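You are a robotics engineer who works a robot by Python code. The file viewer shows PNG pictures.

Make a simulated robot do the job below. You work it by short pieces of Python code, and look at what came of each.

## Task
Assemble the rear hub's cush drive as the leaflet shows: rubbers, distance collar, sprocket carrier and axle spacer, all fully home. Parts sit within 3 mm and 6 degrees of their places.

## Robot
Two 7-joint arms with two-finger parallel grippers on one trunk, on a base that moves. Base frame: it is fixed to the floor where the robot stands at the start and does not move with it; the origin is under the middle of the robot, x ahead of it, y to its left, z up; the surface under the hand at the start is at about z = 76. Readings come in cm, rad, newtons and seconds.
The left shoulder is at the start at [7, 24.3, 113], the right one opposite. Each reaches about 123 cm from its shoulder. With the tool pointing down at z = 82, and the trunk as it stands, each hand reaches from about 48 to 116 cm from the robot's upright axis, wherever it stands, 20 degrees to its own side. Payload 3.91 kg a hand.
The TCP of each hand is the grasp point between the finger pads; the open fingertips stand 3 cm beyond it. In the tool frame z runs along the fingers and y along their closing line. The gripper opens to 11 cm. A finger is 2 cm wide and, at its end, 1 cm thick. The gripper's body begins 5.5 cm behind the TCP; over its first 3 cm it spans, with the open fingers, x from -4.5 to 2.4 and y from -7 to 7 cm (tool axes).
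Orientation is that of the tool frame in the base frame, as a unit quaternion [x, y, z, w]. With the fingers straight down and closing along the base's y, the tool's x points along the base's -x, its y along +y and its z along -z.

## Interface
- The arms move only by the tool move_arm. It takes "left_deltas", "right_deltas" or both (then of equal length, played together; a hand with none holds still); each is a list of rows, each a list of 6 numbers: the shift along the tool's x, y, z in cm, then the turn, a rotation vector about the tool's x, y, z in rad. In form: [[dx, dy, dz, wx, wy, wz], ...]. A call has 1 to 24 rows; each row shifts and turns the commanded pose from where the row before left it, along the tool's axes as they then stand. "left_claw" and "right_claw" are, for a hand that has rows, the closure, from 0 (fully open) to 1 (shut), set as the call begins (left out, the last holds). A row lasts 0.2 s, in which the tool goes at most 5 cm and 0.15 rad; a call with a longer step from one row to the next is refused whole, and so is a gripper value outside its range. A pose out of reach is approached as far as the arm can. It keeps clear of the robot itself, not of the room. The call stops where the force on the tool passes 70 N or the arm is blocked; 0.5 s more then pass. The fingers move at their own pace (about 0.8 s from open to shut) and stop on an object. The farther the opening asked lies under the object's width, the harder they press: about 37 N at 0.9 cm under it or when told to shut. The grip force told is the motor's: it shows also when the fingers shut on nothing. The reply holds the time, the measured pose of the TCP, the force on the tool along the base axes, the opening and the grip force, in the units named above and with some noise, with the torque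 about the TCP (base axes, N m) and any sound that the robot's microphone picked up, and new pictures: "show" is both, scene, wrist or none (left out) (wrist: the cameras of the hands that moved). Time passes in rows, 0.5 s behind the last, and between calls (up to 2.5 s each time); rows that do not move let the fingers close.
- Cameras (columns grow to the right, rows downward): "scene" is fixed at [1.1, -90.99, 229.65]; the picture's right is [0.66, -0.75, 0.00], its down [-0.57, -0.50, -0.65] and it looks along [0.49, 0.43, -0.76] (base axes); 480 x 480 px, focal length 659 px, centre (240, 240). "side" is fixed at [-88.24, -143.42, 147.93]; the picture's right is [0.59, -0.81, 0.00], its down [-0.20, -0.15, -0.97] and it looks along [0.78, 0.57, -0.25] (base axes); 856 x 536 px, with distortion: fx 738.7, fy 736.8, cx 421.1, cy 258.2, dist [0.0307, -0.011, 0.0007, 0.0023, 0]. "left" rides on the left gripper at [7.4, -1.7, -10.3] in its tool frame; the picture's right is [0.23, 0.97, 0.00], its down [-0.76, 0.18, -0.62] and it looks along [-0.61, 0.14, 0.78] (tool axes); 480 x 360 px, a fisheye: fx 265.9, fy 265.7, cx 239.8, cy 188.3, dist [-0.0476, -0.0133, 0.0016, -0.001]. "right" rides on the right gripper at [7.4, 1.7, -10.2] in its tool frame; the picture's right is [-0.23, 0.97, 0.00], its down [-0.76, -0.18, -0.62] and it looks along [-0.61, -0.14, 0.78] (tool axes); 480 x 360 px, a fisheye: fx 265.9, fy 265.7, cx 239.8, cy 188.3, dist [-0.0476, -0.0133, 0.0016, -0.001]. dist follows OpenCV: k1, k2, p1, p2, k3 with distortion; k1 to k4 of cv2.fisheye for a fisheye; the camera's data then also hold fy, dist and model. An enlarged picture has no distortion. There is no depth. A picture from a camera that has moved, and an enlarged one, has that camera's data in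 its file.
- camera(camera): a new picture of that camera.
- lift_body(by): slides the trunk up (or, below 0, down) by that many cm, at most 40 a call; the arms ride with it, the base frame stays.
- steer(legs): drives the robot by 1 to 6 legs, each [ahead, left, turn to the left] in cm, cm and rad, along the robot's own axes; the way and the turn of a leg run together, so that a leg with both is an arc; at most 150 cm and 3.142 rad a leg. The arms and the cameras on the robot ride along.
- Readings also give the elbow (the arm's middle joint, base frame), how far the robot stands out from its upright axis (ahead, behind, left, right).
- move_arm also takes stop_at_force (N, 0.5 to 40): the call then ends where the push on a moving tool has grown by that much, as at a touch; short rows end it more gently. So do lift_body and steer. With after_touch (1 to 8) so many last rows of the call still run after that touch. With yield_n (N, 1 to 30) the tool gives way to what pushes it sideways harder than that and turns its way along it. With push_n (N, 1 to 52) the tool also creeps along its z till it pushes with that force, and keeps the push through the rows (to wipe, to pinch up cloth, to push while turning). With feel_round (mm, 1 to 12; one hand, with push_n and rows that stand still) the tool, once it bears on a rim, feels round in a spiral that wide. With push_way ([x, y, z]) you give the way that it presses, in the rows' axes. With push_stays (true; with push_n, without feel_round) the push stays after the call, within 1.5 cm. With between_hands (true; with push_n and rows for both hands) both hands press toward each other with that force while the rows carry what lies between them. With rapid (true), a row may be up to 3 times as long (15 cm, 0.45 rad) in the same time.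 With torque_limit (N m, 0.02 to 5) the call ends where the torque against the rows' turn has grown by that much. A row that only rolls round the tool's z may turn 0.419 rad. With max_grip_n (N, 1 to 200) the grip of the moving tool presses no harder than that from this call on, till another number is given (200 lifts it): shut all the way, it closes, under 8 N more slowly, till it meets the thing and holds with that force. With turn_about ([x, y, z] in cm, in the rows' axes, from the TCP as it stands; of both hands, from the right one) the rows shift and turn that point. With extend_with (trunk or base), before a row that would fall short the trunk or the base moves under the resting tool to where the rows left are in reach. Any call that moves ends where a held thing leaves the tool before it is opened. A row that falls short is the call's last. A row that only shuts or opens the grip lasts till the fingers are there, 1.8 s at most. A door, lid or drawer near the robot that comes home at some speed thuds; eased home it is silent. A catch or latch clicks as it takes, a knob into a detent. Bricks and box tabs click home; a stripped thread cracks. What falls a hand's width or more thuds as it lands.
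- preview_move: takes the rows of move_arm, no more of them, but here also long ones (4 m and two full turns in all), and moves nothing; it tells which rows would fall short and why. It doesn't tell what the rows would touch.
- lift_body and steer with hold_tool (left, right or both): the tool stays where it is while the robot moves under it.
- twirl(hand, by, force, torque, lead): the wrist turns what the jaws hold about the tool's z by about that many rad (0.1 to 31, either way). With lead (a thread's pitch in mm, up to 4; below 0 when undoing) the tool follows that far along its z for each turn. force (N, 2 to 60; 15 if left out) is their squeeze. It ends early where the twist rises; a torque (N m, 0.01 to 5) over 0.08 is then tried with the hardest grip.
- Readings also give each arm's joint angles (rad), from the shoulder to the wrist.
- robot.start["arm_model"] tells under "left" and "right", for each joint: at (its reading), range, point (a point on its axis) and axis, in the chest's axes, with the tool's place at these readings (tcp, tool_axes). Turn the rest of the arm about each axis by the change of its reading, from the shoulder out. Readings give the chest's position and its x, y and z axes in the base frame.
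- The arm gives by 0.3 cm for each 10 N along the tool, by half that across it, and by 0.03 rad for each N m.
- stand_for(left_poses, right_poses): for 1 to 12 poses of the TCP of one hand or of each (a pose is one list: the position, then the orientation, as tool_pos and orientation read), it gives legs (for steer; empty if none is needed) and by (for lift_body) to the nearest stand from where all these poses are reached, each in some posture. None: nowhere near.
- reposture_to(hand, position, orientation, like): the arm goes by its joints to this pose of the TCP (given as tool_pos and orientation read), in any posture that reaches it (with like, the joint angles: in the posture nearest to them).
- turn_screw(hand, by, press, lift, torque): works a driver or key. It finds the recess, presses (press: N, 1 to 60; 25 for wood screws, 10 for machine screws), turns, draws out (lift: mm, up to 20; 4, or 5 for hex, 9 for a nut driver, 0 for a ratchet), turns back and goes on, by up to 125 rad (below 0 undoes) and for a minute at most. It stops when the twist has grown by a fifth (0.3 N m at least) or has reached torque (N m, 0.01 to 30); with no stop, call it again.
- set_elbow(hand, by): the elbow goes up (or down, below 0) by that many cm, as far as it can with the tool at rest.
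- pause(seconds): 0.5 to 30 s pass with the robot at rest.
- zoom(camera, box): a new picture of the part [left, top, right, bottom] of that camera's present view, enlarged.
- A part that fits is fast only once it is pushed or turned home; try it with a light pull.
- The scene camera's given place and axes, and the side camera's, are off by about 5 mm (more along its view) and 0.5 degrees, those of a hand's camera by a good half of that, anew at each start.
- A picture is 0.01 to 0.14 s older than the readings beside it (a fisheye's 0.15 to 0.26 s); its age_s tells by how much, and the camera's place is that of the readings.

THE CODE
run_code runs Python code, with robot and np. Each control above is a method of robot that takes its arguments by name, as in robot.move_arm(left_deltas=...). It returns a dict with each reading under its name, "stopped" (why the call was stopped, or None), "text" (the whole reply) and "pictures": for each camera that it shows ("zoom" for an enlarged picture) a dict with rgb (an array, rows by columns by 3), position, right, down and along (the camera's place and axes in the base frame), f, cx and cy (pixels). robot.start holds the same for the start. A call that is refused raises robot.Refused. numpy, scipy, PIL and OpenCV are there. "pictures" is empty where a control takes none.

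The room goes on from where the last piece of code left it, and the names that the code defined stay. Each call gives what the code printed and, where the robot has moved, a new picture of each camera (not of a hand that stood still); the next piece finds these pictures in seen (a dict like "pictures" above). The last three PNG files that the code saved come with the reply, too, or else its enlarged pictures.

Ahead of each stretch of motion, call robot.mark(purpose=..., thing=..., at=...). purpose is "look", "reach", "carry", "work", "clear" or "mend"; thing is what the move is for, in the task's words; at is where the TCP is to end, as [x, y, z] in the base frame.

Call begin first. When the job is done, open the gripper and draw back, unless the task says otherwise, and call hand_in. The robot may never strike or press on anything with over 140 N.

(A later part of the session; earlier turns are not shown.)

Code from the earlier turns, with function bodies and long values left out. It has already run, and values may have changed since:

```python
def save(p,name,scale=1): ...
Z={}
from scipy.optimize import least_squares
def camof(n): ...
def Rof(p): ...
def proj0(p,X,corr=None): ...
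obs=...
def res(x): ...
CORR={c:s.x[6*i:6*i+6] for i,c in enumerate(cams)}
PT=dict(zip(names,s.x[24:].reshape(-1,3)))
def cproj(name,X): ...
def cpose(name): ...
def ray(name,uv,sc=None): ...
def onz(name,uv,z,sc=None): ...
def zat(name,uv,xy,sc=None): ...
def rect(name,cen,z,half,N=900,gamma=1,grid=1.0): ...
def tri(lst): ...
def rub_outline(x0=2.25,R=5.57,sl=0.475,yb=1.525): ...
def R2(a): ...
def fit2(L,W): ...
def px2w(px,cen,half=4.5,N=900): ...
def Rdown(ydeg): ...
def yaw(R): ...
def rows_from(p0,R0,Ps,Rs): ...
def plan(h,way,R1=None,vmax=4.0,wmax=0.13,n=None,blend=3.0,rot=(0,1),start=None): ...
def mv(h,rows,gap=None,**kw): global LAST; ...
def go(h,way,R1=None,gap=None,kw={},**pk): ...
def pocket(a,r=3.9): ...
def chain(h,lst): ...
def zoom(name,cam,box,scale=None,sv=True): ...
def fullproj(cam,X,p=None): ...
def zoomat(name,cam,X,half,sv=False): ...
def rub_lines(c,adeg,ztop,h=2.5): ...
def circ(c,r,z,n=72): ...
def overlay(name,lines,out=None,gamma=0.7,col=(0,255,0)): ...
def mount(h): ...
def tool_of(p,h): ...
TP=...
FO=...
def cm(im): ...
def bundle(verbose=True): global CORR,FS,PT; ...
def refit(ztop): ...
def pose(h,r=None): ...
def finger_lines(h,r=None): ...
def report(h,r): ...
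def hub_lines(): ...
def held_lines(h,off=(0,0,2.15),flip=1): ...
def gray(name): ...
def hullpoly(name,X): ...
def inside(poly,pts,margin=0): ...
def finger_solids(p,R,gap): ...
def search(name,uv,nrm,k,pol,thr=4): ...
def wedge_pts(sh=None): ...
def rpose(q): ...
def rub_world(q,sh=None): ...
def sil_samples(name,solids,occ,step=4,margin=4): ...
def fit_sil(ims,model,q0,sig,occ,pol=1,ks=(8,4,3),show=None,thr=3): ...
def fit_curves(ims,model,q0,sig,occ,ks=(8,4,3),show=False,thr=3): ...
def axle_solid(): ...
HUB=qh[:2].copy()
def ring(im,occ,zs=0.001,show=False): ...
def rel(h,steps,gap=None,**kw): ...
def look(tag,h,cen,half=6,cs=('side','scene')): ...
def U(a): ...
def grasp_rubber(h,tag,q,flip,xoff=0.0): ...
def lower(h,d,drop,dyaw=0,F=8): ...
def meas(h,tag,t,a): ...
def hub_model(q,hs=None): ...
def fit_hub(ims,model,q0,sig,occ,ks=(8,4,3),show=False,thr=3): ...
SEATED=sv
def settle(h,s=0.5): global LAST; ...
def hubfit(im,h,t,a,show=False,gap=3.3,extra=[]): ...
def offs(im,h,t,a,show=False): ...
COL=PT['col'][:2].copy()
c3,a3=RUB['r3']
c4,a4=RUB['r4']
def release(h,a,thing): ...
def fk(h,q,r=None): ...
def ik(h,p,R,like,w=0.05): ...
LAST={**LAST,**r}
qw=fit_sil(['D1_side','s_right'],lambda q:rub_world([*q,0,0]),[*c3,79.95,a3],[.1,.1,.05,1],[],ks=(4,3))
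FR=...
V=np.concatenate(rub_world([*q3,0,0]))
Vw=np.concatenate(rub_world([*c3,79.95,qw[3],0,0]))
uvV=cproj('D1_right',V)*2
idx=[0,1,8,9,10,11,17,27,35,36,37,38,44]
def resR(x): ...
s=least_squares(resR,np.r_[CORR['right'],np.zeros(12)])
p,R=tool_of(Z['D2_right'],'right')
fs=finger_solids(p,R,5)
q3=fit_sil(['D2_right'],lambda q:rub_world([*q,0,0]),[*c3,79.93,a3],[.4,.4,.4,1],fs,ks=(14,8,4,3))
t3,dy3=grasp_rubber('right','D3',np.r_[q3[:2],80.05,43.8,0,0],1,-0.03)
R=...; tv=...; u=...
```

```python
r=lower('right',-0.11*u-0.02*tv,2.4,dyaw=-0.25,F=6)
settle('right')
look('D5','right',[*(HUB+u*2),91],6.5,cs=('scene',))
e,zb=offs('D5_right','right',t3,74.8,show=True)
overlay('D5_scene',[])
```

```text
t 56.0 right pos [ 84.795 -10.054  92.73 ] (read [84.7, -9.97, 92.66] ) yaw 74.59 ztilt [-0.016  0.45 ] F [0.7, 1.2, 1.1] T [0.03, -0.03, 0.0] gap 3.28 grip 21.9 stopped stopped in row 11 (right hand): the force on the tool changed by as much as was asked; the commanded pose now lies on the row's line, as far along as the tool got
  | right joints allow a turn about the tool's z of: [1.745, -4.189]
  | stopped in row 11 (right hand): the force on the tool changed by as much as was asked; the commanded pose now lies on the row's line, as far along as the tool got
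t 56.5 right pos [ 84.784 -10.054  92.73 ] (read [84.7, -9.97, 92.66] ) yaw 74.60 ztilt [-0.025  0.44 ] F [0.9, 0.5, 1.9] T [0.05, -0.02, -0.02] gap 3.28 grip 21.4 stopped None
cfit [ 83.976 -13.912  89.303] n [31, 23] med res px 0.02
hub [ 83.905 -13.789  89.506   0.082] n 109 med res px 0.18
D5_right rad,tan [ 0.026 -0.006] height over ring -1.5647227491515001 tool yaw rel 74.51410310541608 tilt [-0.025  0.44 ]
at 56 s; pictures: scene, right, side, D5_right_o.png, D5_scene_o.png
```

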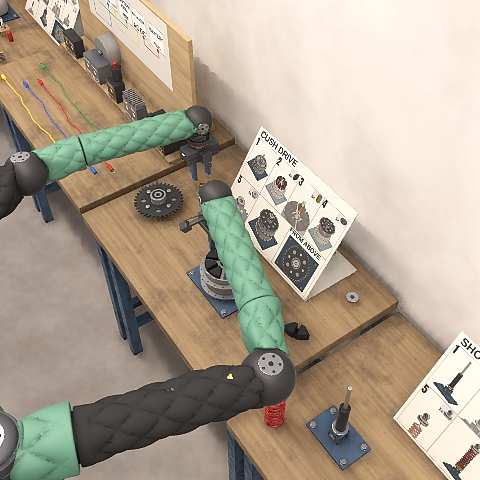

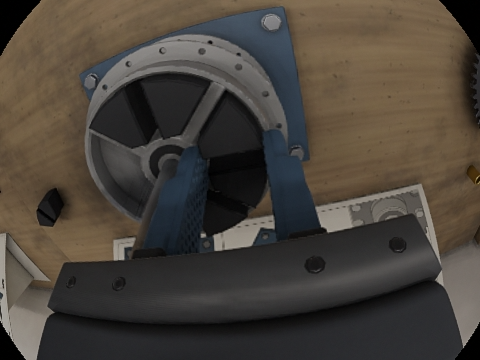

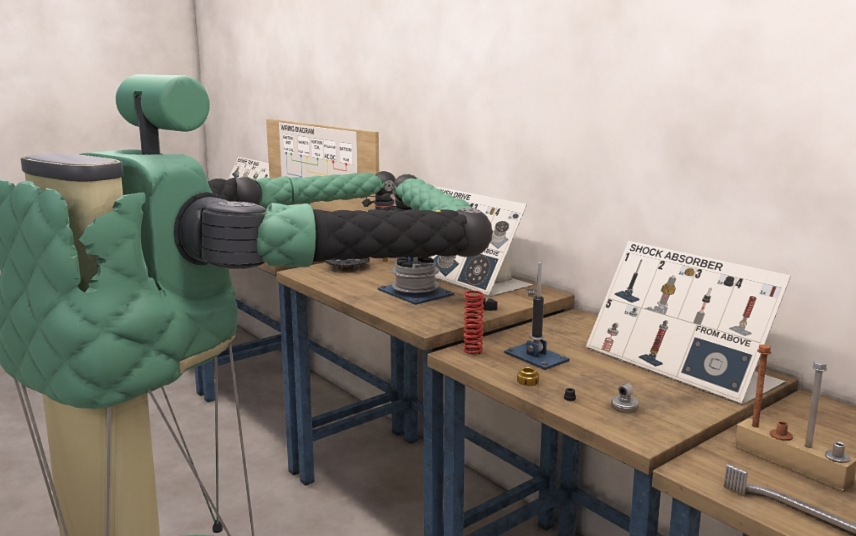

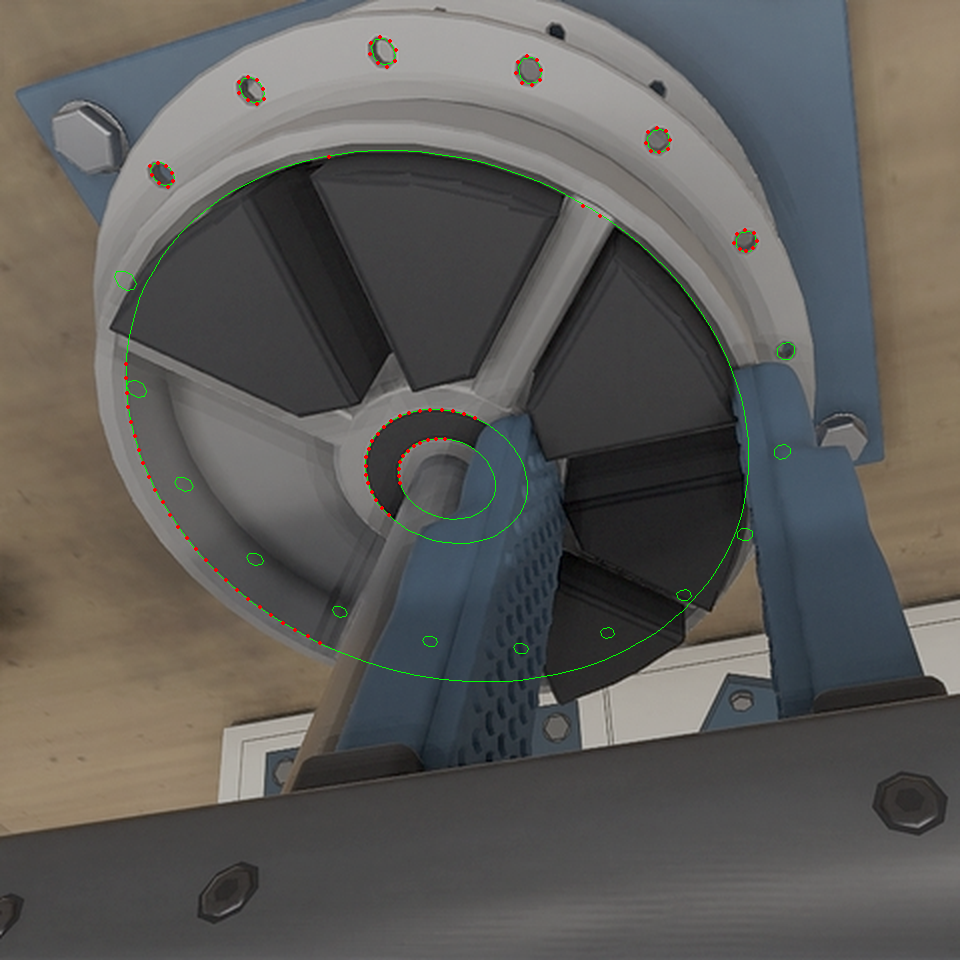

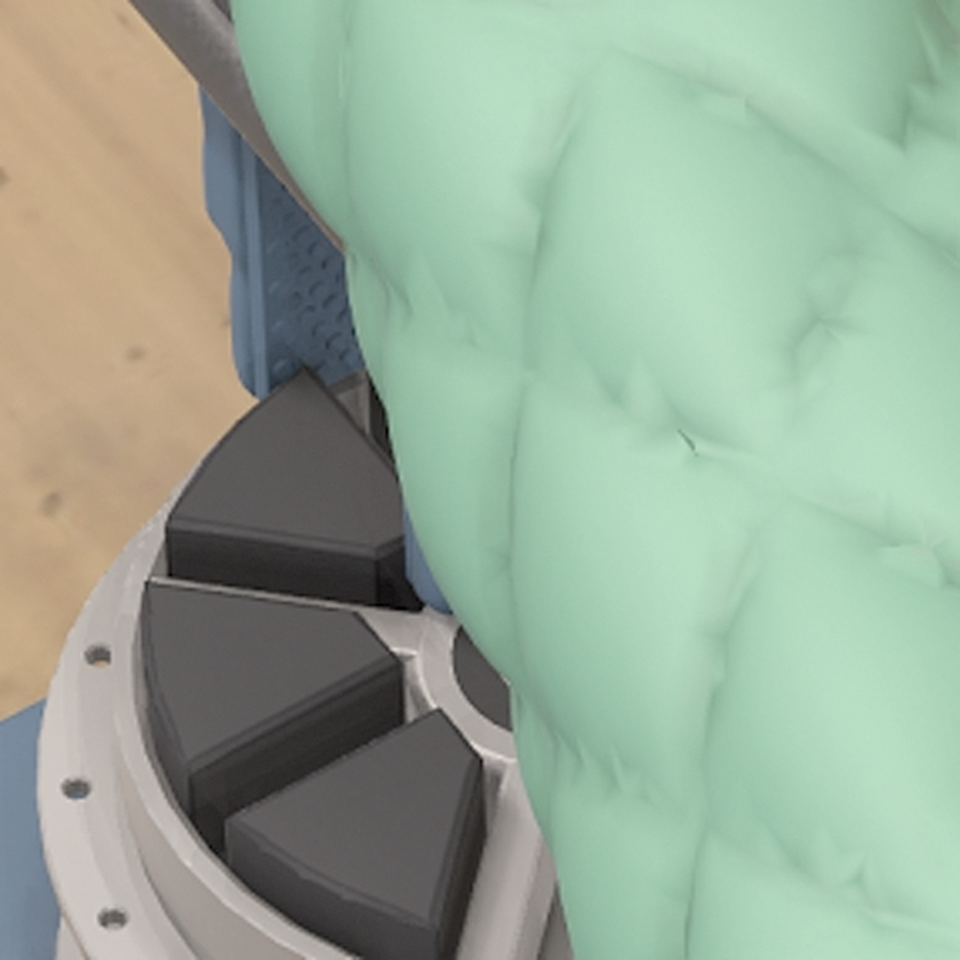

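```python
SEATED.append([*pocket(74.8),87.75,74.8,0,0])
if release('right',74.8,'third rubber'):
    p,R=pose('right')
    robot.mark(purpose='reach',thing='fourth rubber',at=[*c4,84.7])
    r=go('right',[[*(p[:2]+u*0.8),102.5],[83.5,-22,102.5],[*c4,95],[*c4,88.5]],Rdown(a4+180),blend=[2.2,6,4],rot=(0.2,0.9))
    settle('right')
    look('E1','right',[*c4,83.5],6,cs=())
    p,R=tool_of(Z['E1_right'],'right'); fs=finger_solids(p,R,3.7)
    q4=fit_sil(['E1_right'],lambda q:rub_world([*q,0,0]),[*c4,80.1,a4],[.4,.4,.4,1],fs,ks=(14,8,4,3),show=True)
    print(LAST['right_joint angles'],LAST['right_elbow'])
```

```text
t 58.2 right pos [84.865 -9.923 94.372] (read [84.84, -9.86, 94.36] ) yaw 74.74 ztilt [0.157 0.415] F [1.2, -0.3, -0.1] T [0.03, 0.02, 0.02] gap 3.71 grip 0.1 stopped None
  | right joints allow a turn about the tool's z of: [1.745, -4.189]
rows 14
t 61.4 right pos [ 83.121 -38.956  88.539] (read [83.19, -39.11, 88.6] ) yaw 16.21 ztilt [0.044 0.007] F [-0.2, 0.0, 0.1] T [-0.03, -0.02, 0.0] gap 3.71 grip 0.0 stopped None
  | right joints allow a turn about the tool's z of: [1.047, -4.887]
t 61.9 right pos [ 83.158 -38.926  88.549] (read [83.23, -39.08, 88.61] ) yaw 16.24 ztilt [0.058 0.008] F [1.0, -0.7, 0.1] T [0.04, -0.02, 0.03] gap 3.71 grip 0.1 stopped None
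fit [  83.387  -38.913   80.062 -163.401] n [133] med res px 0.18
[1.396, 0.967, -1.417, 1.639, 1.463, -1.58, 1.951] [40.43, -66.62, 108.06]
at 62 s; pictures: scene, right, side, E1_right_o.png
```

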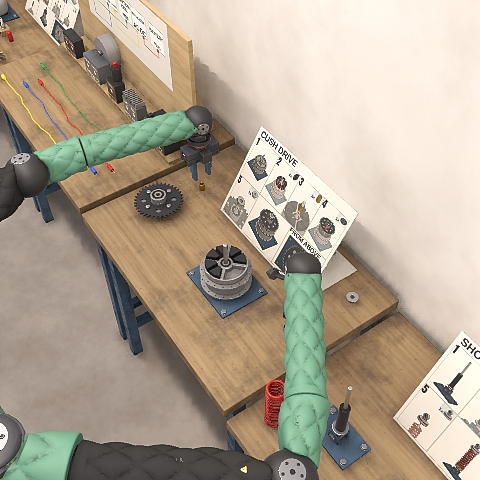

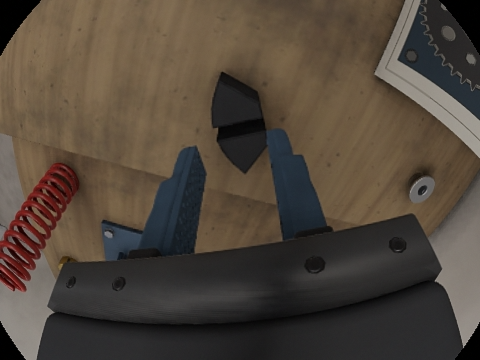

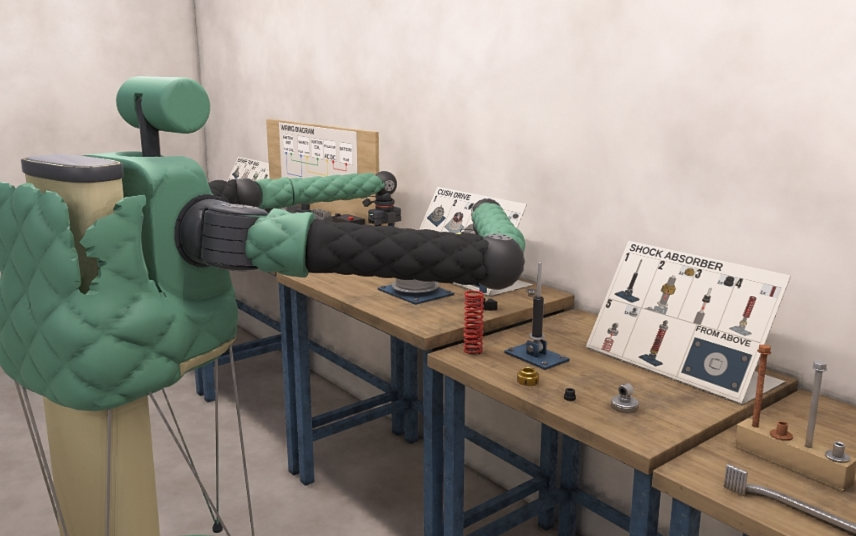

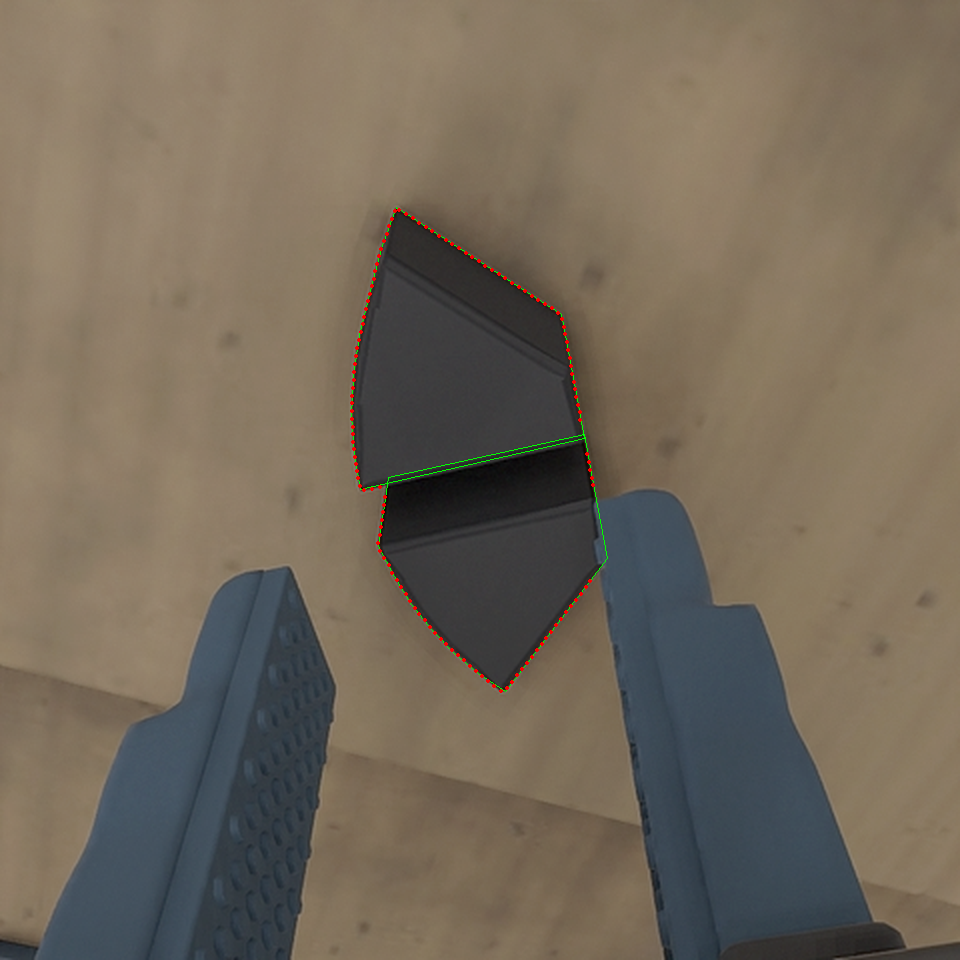

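```python
zoomat('E1_sp','right',[102.03,-43.95,81],4)
t4,dy4=grasp_rubber('right','E2',np.r_[q4[:2],80.03,q4[3],0,0],-1,-0.03)
if 3.1<LAST['right_finger_gap']<3.5:
    a=254.8; u=U(a); tv=U(a+90); R=Rdown(74.8); tg=HUB+3.9*u-(R@t4)[:2]
    robot.mark(purpose='carry',thing='fourth rubber',at=[*tg,92.6])
    r=go('right',[[*q4[:2],93],[*(tg+u*9),97],[*(tg+u*0.15),97],[*(tg+u*0.15),94.7]],R,blend=[5,6,1.8],rot=(0.1,0.75),vmax=3.6)
    settle('right')
    look('E3','right',[*(HUB+u*2),91],6.5,cs=('side',))
    e,zb=offs('E3_right','right',t4,a,show=True)
    overlay('E3_side',[])
```

```text
rows 4
t 63.0 right pos [ 83.387 -38.993  84.692] (read [83.51, -39.0, 84.65] ) yaw 16.87 ztilt [-0.072  0.055] F [0.6, 0.1, 0.0] T [0.0, -0.01, 0.0] gap 5.0 grip 0.0 stopped None
  | right joints allow a turn about the tool's z of: [1.047, -4.887]
t 64.3 right pos [ 83.342 -38.953  84.7  ] (read [83.47, -38.96, 84.67] ) yaw 16.90 ztilt [-0.07  -0.004] F [0.1, -0.7, 0.7] T [-0.01, 0.01, -0.02] gap 3.29 grip 21.8 stopped None
  | right joints allow a turn about the tool's z of: [1.047, -4.887]
fit [  83.328  -39.076   80.044 -163.083    0.185    0.017] n [111] med res px 0.03
in tool [-0.115 -0.044  4.656] dyaw 0.012028030650412802
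rows 15
t 67.7 right pos [ 82.999 -17.596  94.799] (read [83.09, -17.65, 94.73] ) yaw 74.50 ztilt [-0.303 -0.07 ] F [-0.4, -0.6, -0.2] T [0.0, 0.0, 0.0] gap 3.29 grip 21.6 stopped None
  | right joints allow a turn about the tool's z of: [1.745, -4.189]
t 68.2 right pos [ 83.013 -17.575  94.796] (read [83.1, -17.64, 94.73] ) yaw 74.50 ztilt [-0.331 -0.061] F [0.1, -0.1, -0.4] T [0.04, 0.01, 0.0] gap 3.29 grip 21.4 stopped None
cfit [ 83.946 -13.768  89.303] n [45, 49] med res px 0.22
hub [ 83.902 -13.77   89.416  -0.248] n 125 med res px 0.24
E3_right rad,tan [0.06  0.247] height over ring 0.7228899486674437 tool yaw rel 74.74665762812573 tilt [-0.331 -0.063]
at 68 s; pictures: scene, right, side, E2_o.png, E3_right_o.png, E3_side_o.png
```

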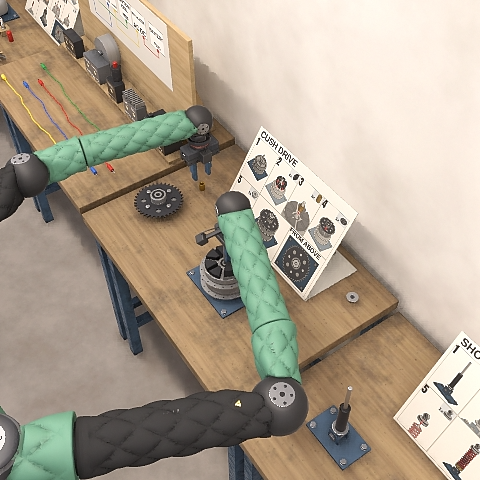

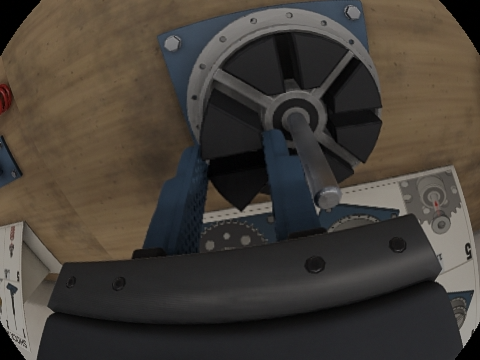

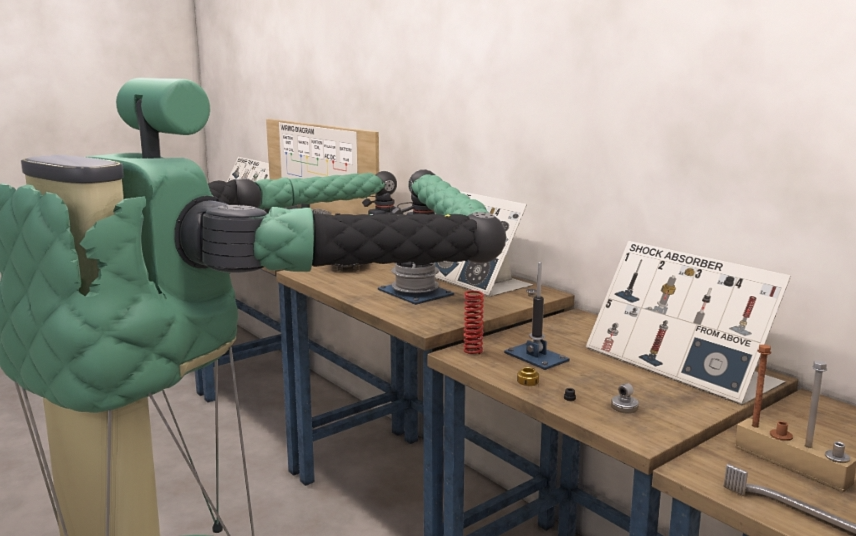

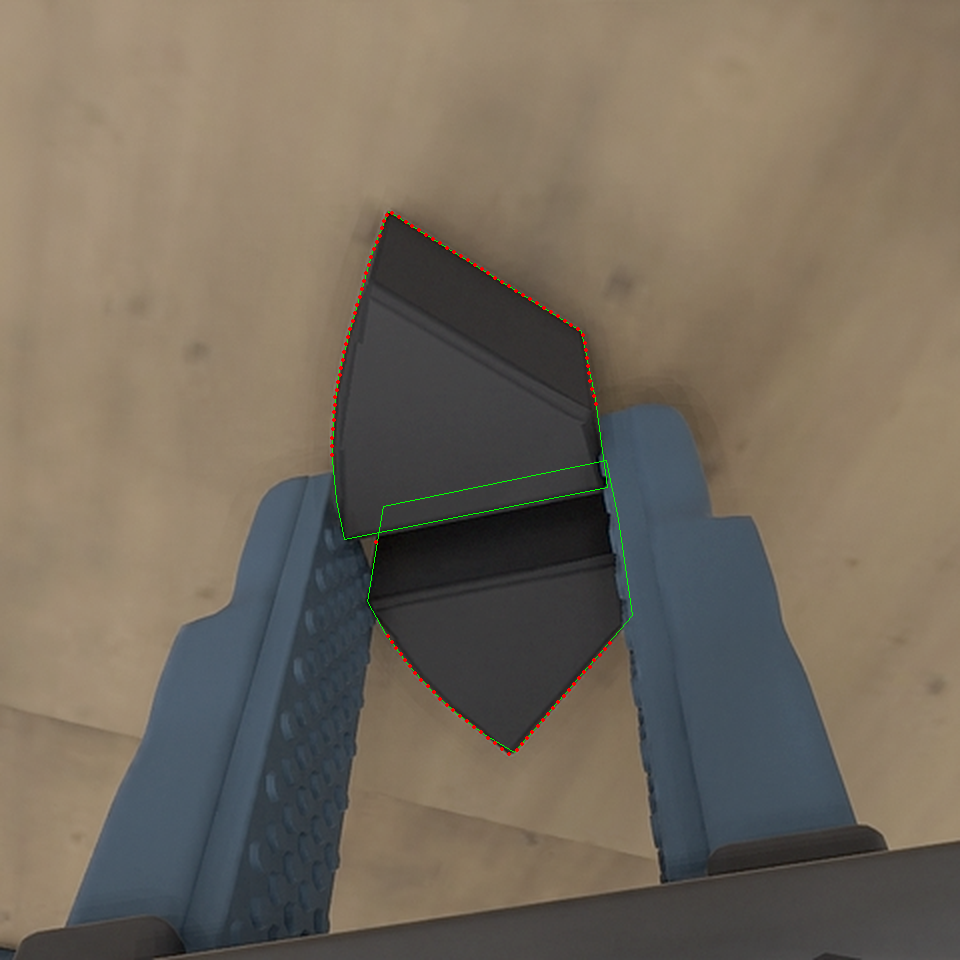

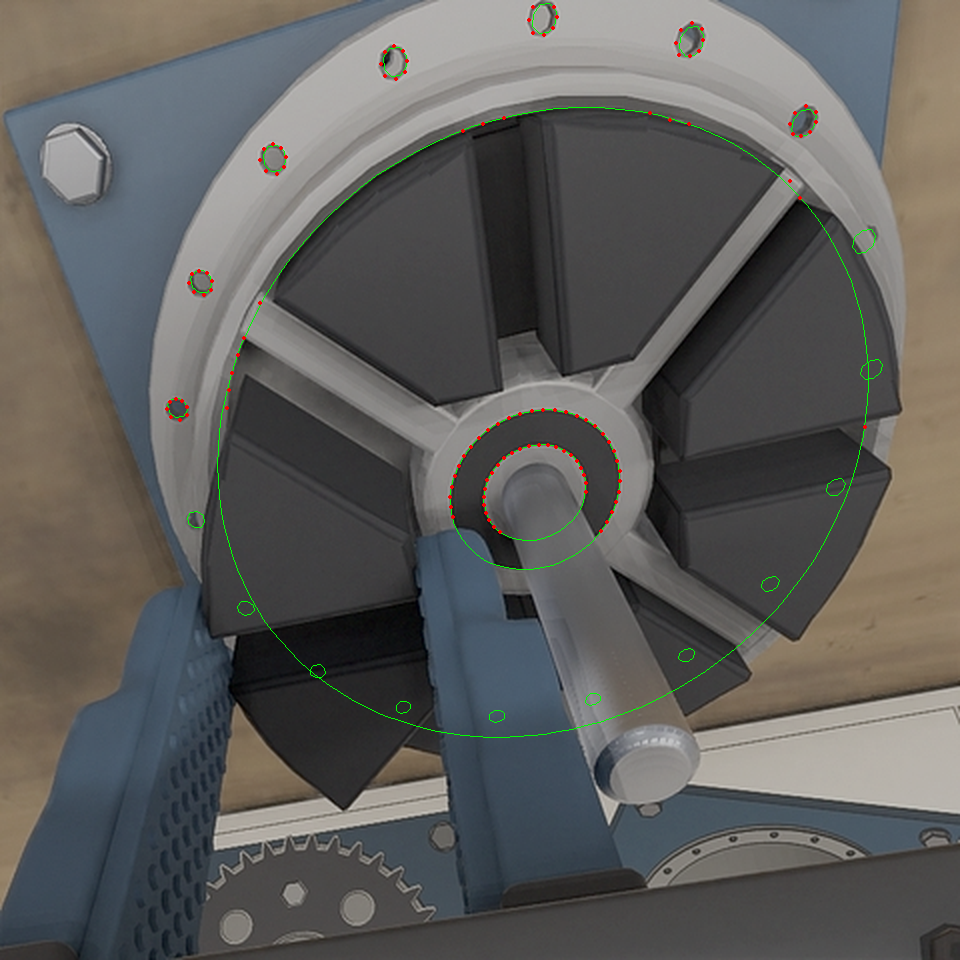

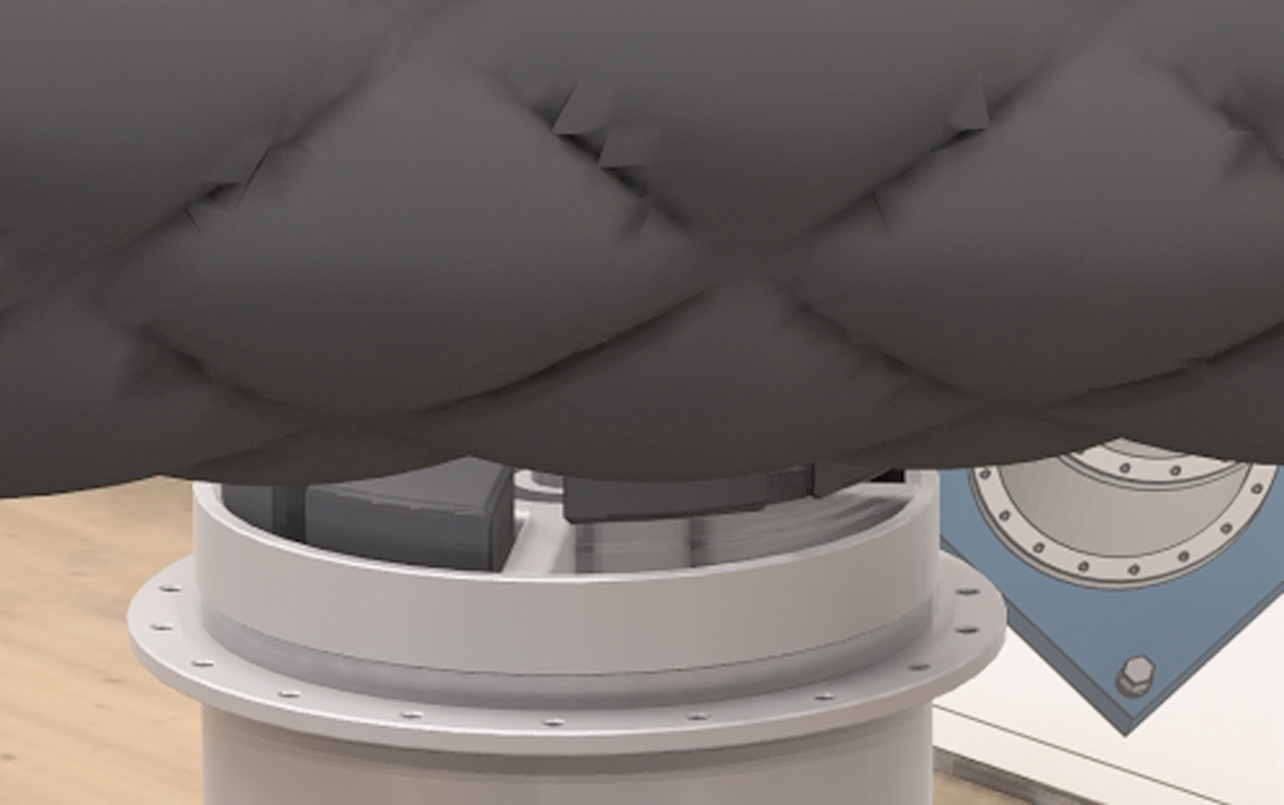

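```python
r=lower('right',-0.02*u-0.19*tv,2.65,F=6)
settle('right')
look('E4','right',[*(HUB+u*2),91],6.5,cs=())
e,zb=offs('E4_right','right',t4,254.8,show=True)
```

```text
t 70.9 right pos [ 82.793 -17.53   92.56 ] (read [82.75, -17.63, 92.35] ) yaw 74.54 ztilt [-0.236 -0.115] F [-0.6, 0.2, -0.5] T [-0.02, 0.03, 0.0] gap 3.29 grip 21.7 stopped stopped in row 11 (right hand): the force on the tool changed by as much as was asked; the commanded pose now lies on the row's line, as far along as the tool got
  | right joints allow a turn about the tool's z of: [1.745, -4.189]
  | stopped in row 11 (right hand): the force on the tool changed by as much as was asked; the commanded pose now lies on the row's line, as far along as the tool got
t 71.4 right pos [ 82.788 -17.538  92.553] (read [82.75, -17.63, 92.35] ) yaw 74.55 ztilt [-0.209 -0.107] F [0.2, 0.3, -0.4] T [0.05, 0.02, 0.01] gap 3.29 grip 21.2 stopped None
cfit [ 83.951 -13.766  89.303] n [36, 48] med res px 0.23
hub [ 83.855 -13.774  89.491   0.04 ] n 105 med res px 0.24
E4_right rad,tan [0.069 0.056] height over ring -1.5946896752182482 tool yaw rel 74.51132118365635 tilt [-0.209 -0.107]
at 71 s; pictures: scene, right, side, E4_right_o.png
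```

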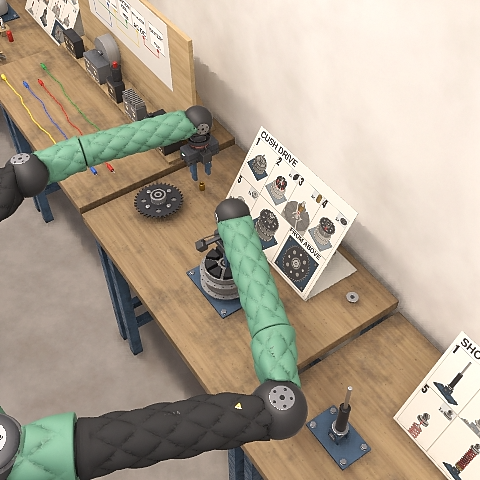

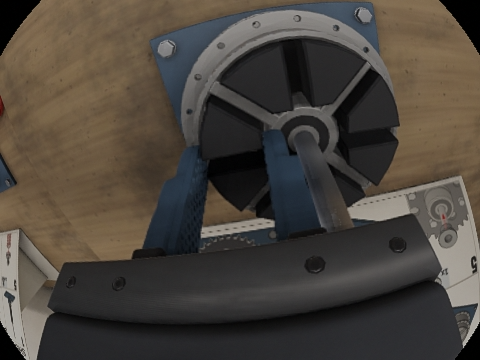

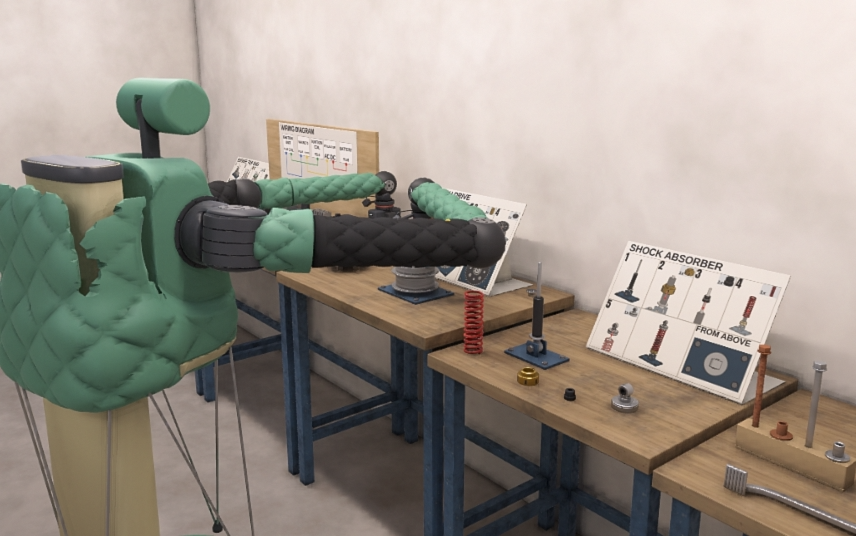

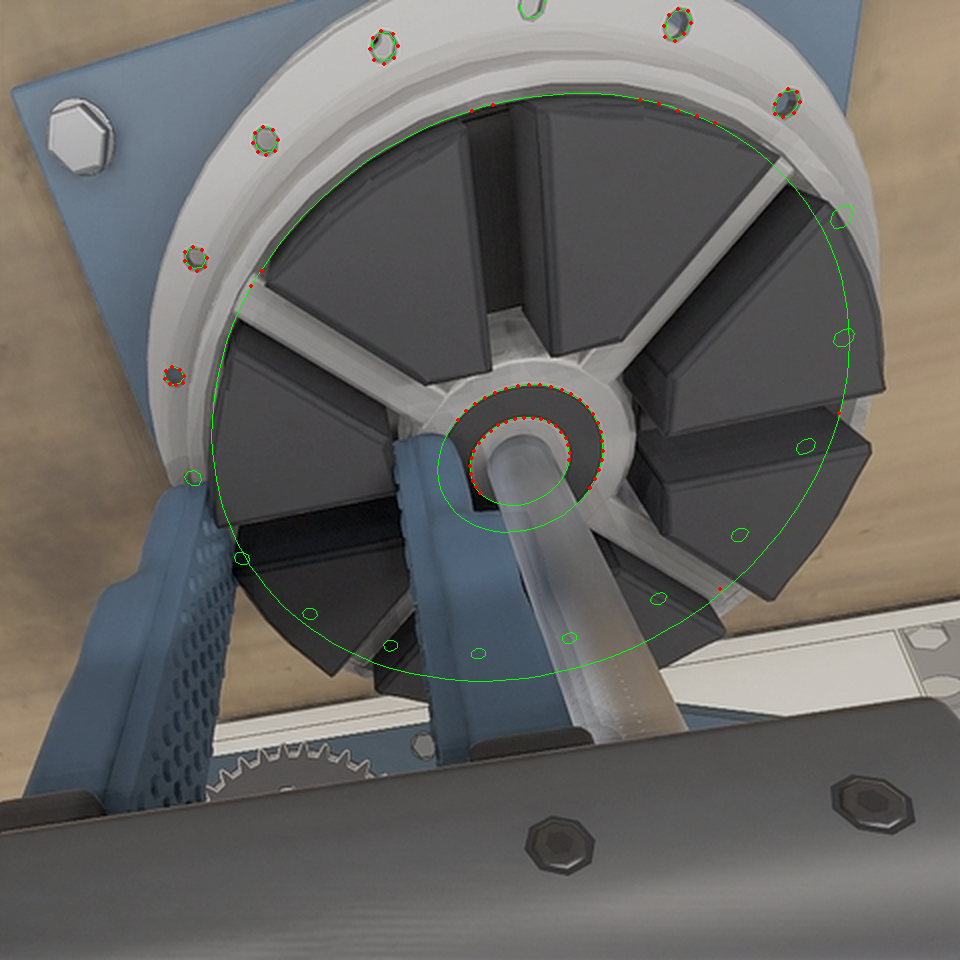

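```python
SEATED.append([*pocket(254.8),87.75,254.8,0,0])
SP=PT['sp'][:2].copy()
if release('right',254.8,'fourth rubber'):
    p,R=pose('right')
    robot.mark(purpose='reach',thing='axle spacer',at=[*SP,83.7])
    rows=plan('right',[[*(p[:2]+u*3),97],[88,-41,98],[*(SP+[-0.2,-0.7]),95],[*SP,87.5]],Rdown(164.8),blend=[2,7,4],rot=(0.1,0.78),wmax=0.14)
    pv=robot.preview_move(right_deltas=rows)['text']; print(len(rows),pv)
    if 'every row' in pv:
        r=mv('right',rows); settle('right'); print(LAST['right_joint angles'],LAST['right_elbow'])
        zoomat('F1_right','right',[*SP,81],4,sv=True); zoomat('F1_side','side',[*SP,83],5,sv=True); zoomat('F1_hub','scene',[*HUB,90],7,sv=True)
```

```text
t 73.1 right pos [ 82.726 -17.715  94.334] (read [82.87, -17.8, 94.37] ) yaw 74.54 ztilt [-0.33  -0.028] F [0.5, 1.1, 0.1] T [0.0, 0.02, 0.01] gap 3.73 grip 0.0 stopped None
  | right joints allow a turn about the tool's z of: [1.745, -4.189]
20 every row is in reach
t 77.6 right pos [102.018 -44.01   87.572] (read [102.06, -44.03, 87.47] ) yaw 164.79 ztilt [0.1   0.048] F [0.1, 1.0, 0.7] T [-0.02, -0.01, 0.02] gap 3.73 grip 0.0 stopped None
  | right joints allow a turn about the tool's z of: [4.014, -1.92]
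t 78.1 right pos [102.037 -44.     87.532] (read [102.07, -44.02, 87.43] ) yaw 164.79 ztilt [0.093 0.051] F [0.0, -0.5, -1.4] T [0.0, 0.04, -0.02] gap 3.73 grip 0.2 stopped None
[1.44, 0.656, -1.417, 0.951, 1.44, -1.555, -1.019] [51.59, -54.47, 108.28]
at 78 s; pictures: scene, right, side, F1_right.png, F1_side.png, F1_hub.png
```

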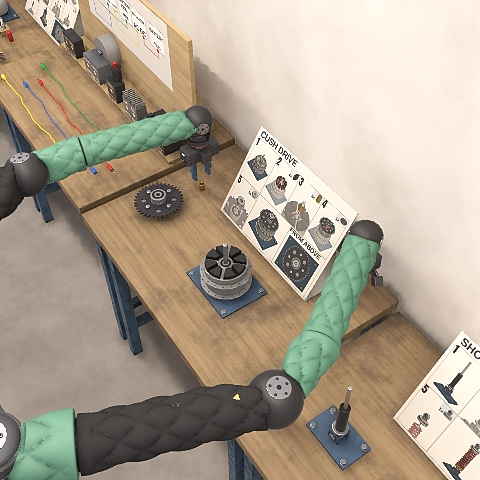

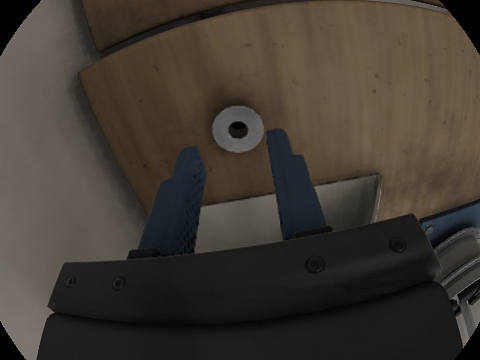

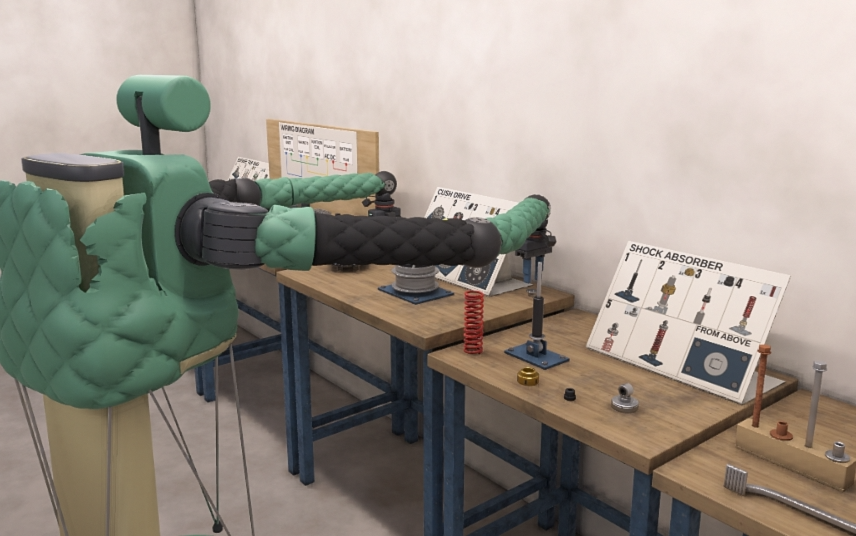

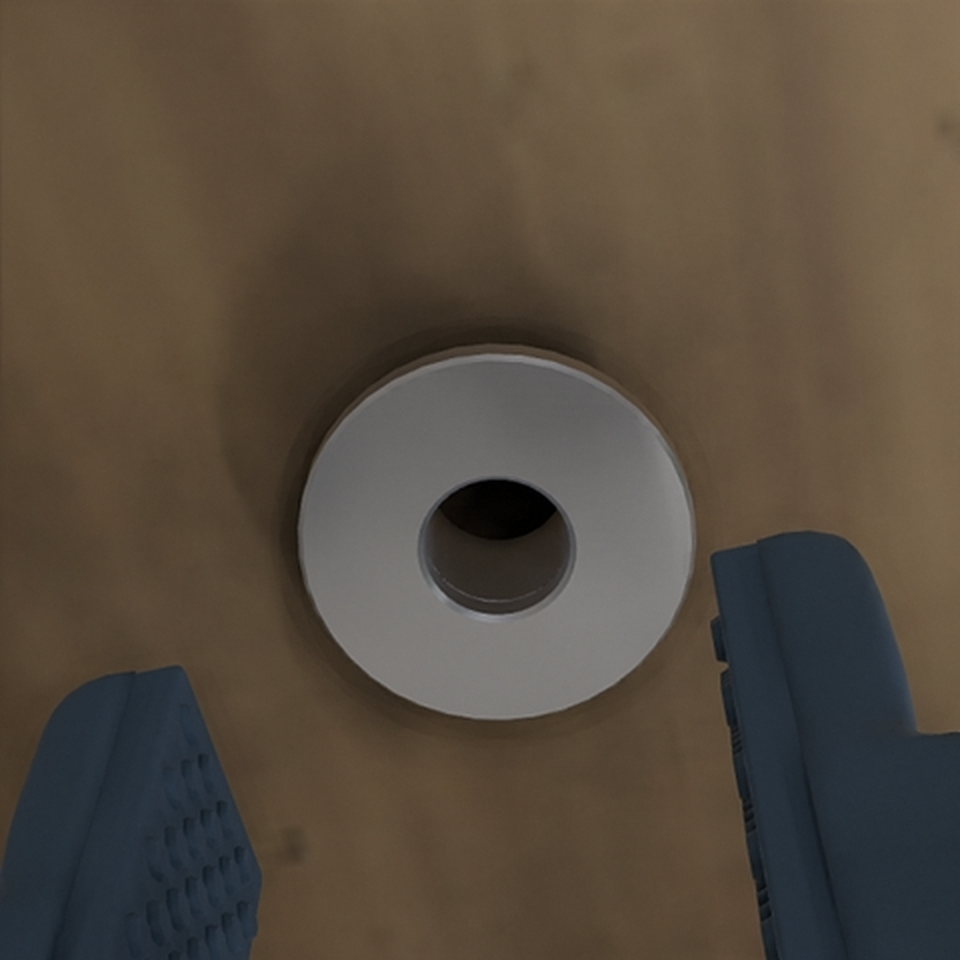

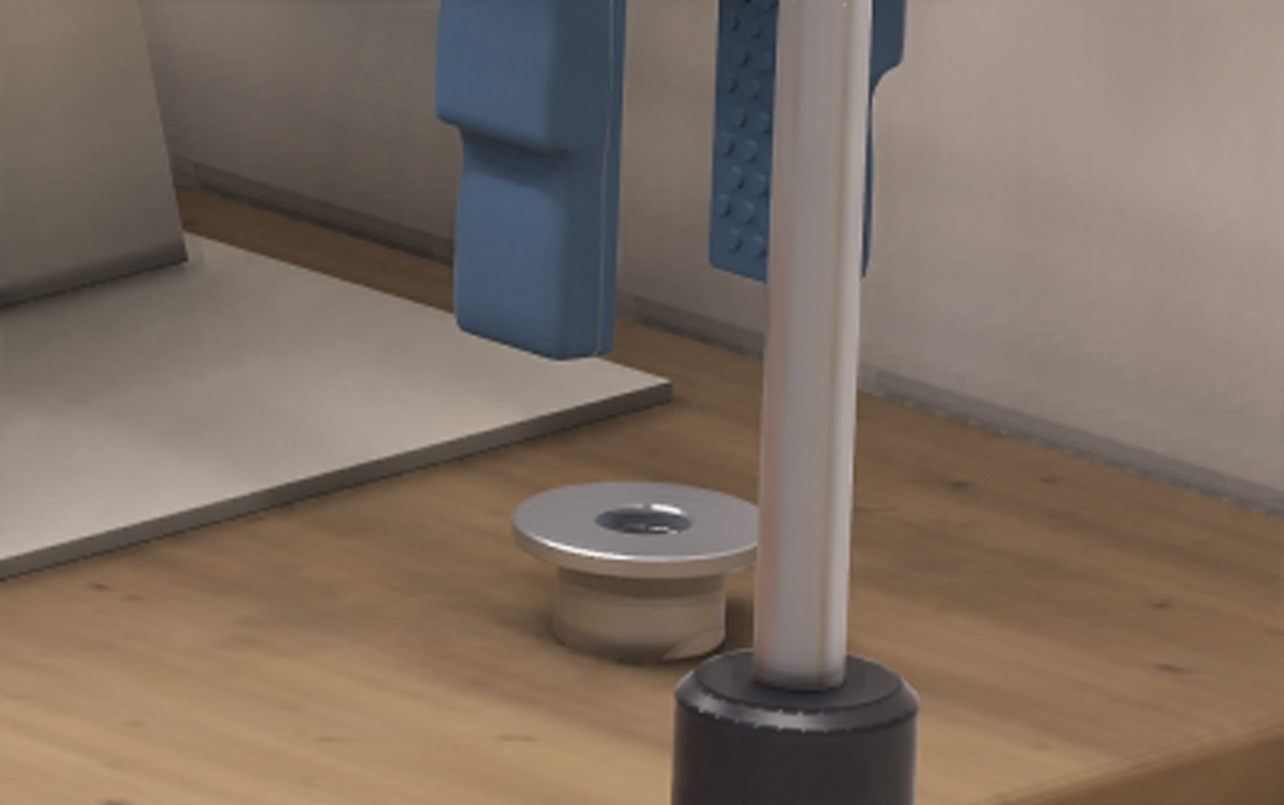

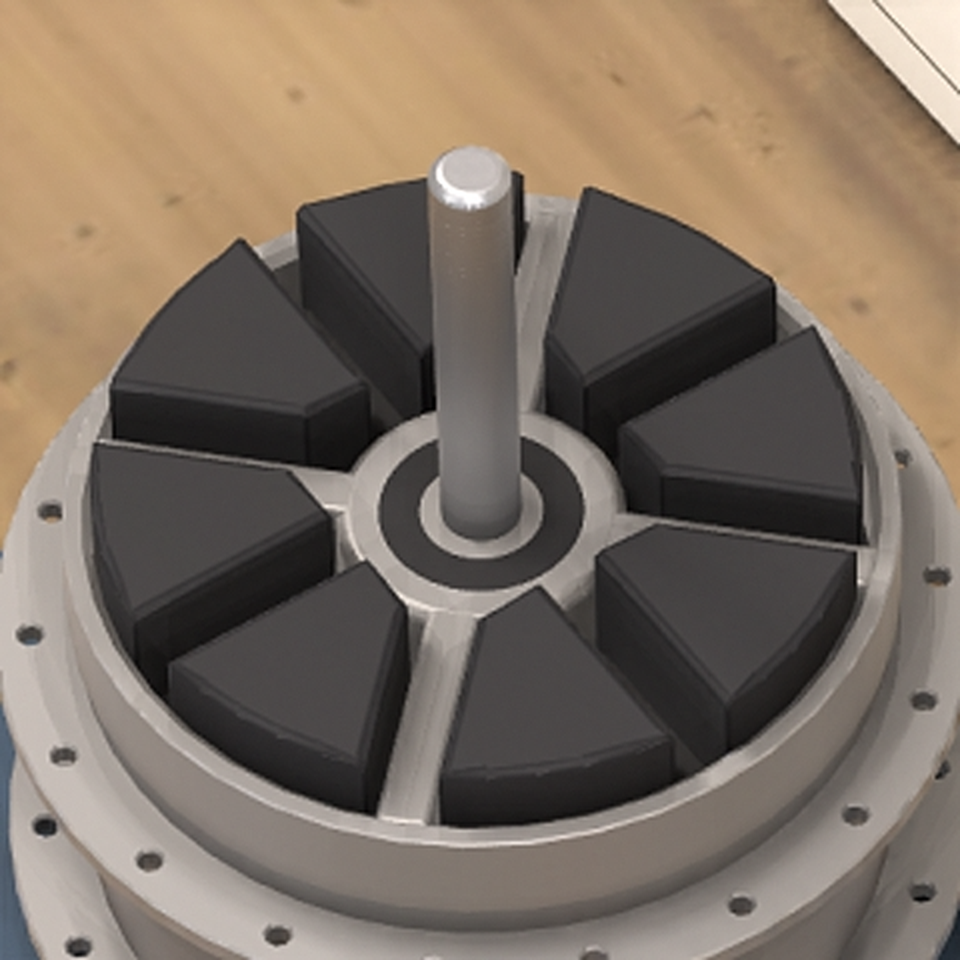

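```python
qs0=fit_curves(['c_right','F1_side','s_right'],lambda q:[(circ(q[:2],q[3],q[2]),0),(circ(q[:2],q[4],q[2]),1)],[*SP,81.42,1.67,0.66],[.2,.2,.2,.1,.1],[],ks=(4,3,2))
p,R=tool_of(Z['F1_right'],'right')
qs=fit_curves(['F1_right'],lambda q:[(circ(q[:2],q[3],q[2]),-1),(circ(q[:2],q[4],q[2]),1)],[*SP,81.55,1.67,0.66],[.3,.3,.001,.1,.1],[],ks=(12,6,3),show=True)
zoomat('G1_left','left',[*COL,81.5],3.5)
def cyl(c,r,z0,z1,n=32): return np.r_[circ(c,r,z0,n)[:-1],circ(c,r,z1,n)[:-1]]
overlay('G1_left',[circ(COL,0.93,82.38),circ(COL,0.63,82.38),circ(COL,0.93,79.93)]+finger_lines('left'))
```

```text
cfit [102.079 -43.94   81.346   1.707   0.605] n [72, 72, 61, 72, 65, 72] med res px 0.25
cfit [101.924 -43.89   81.55    1.697   0.631] n [72, 72] med res px 0.17
at 78 s; pictures: F1_right_o.png, G1_left_o.png
```

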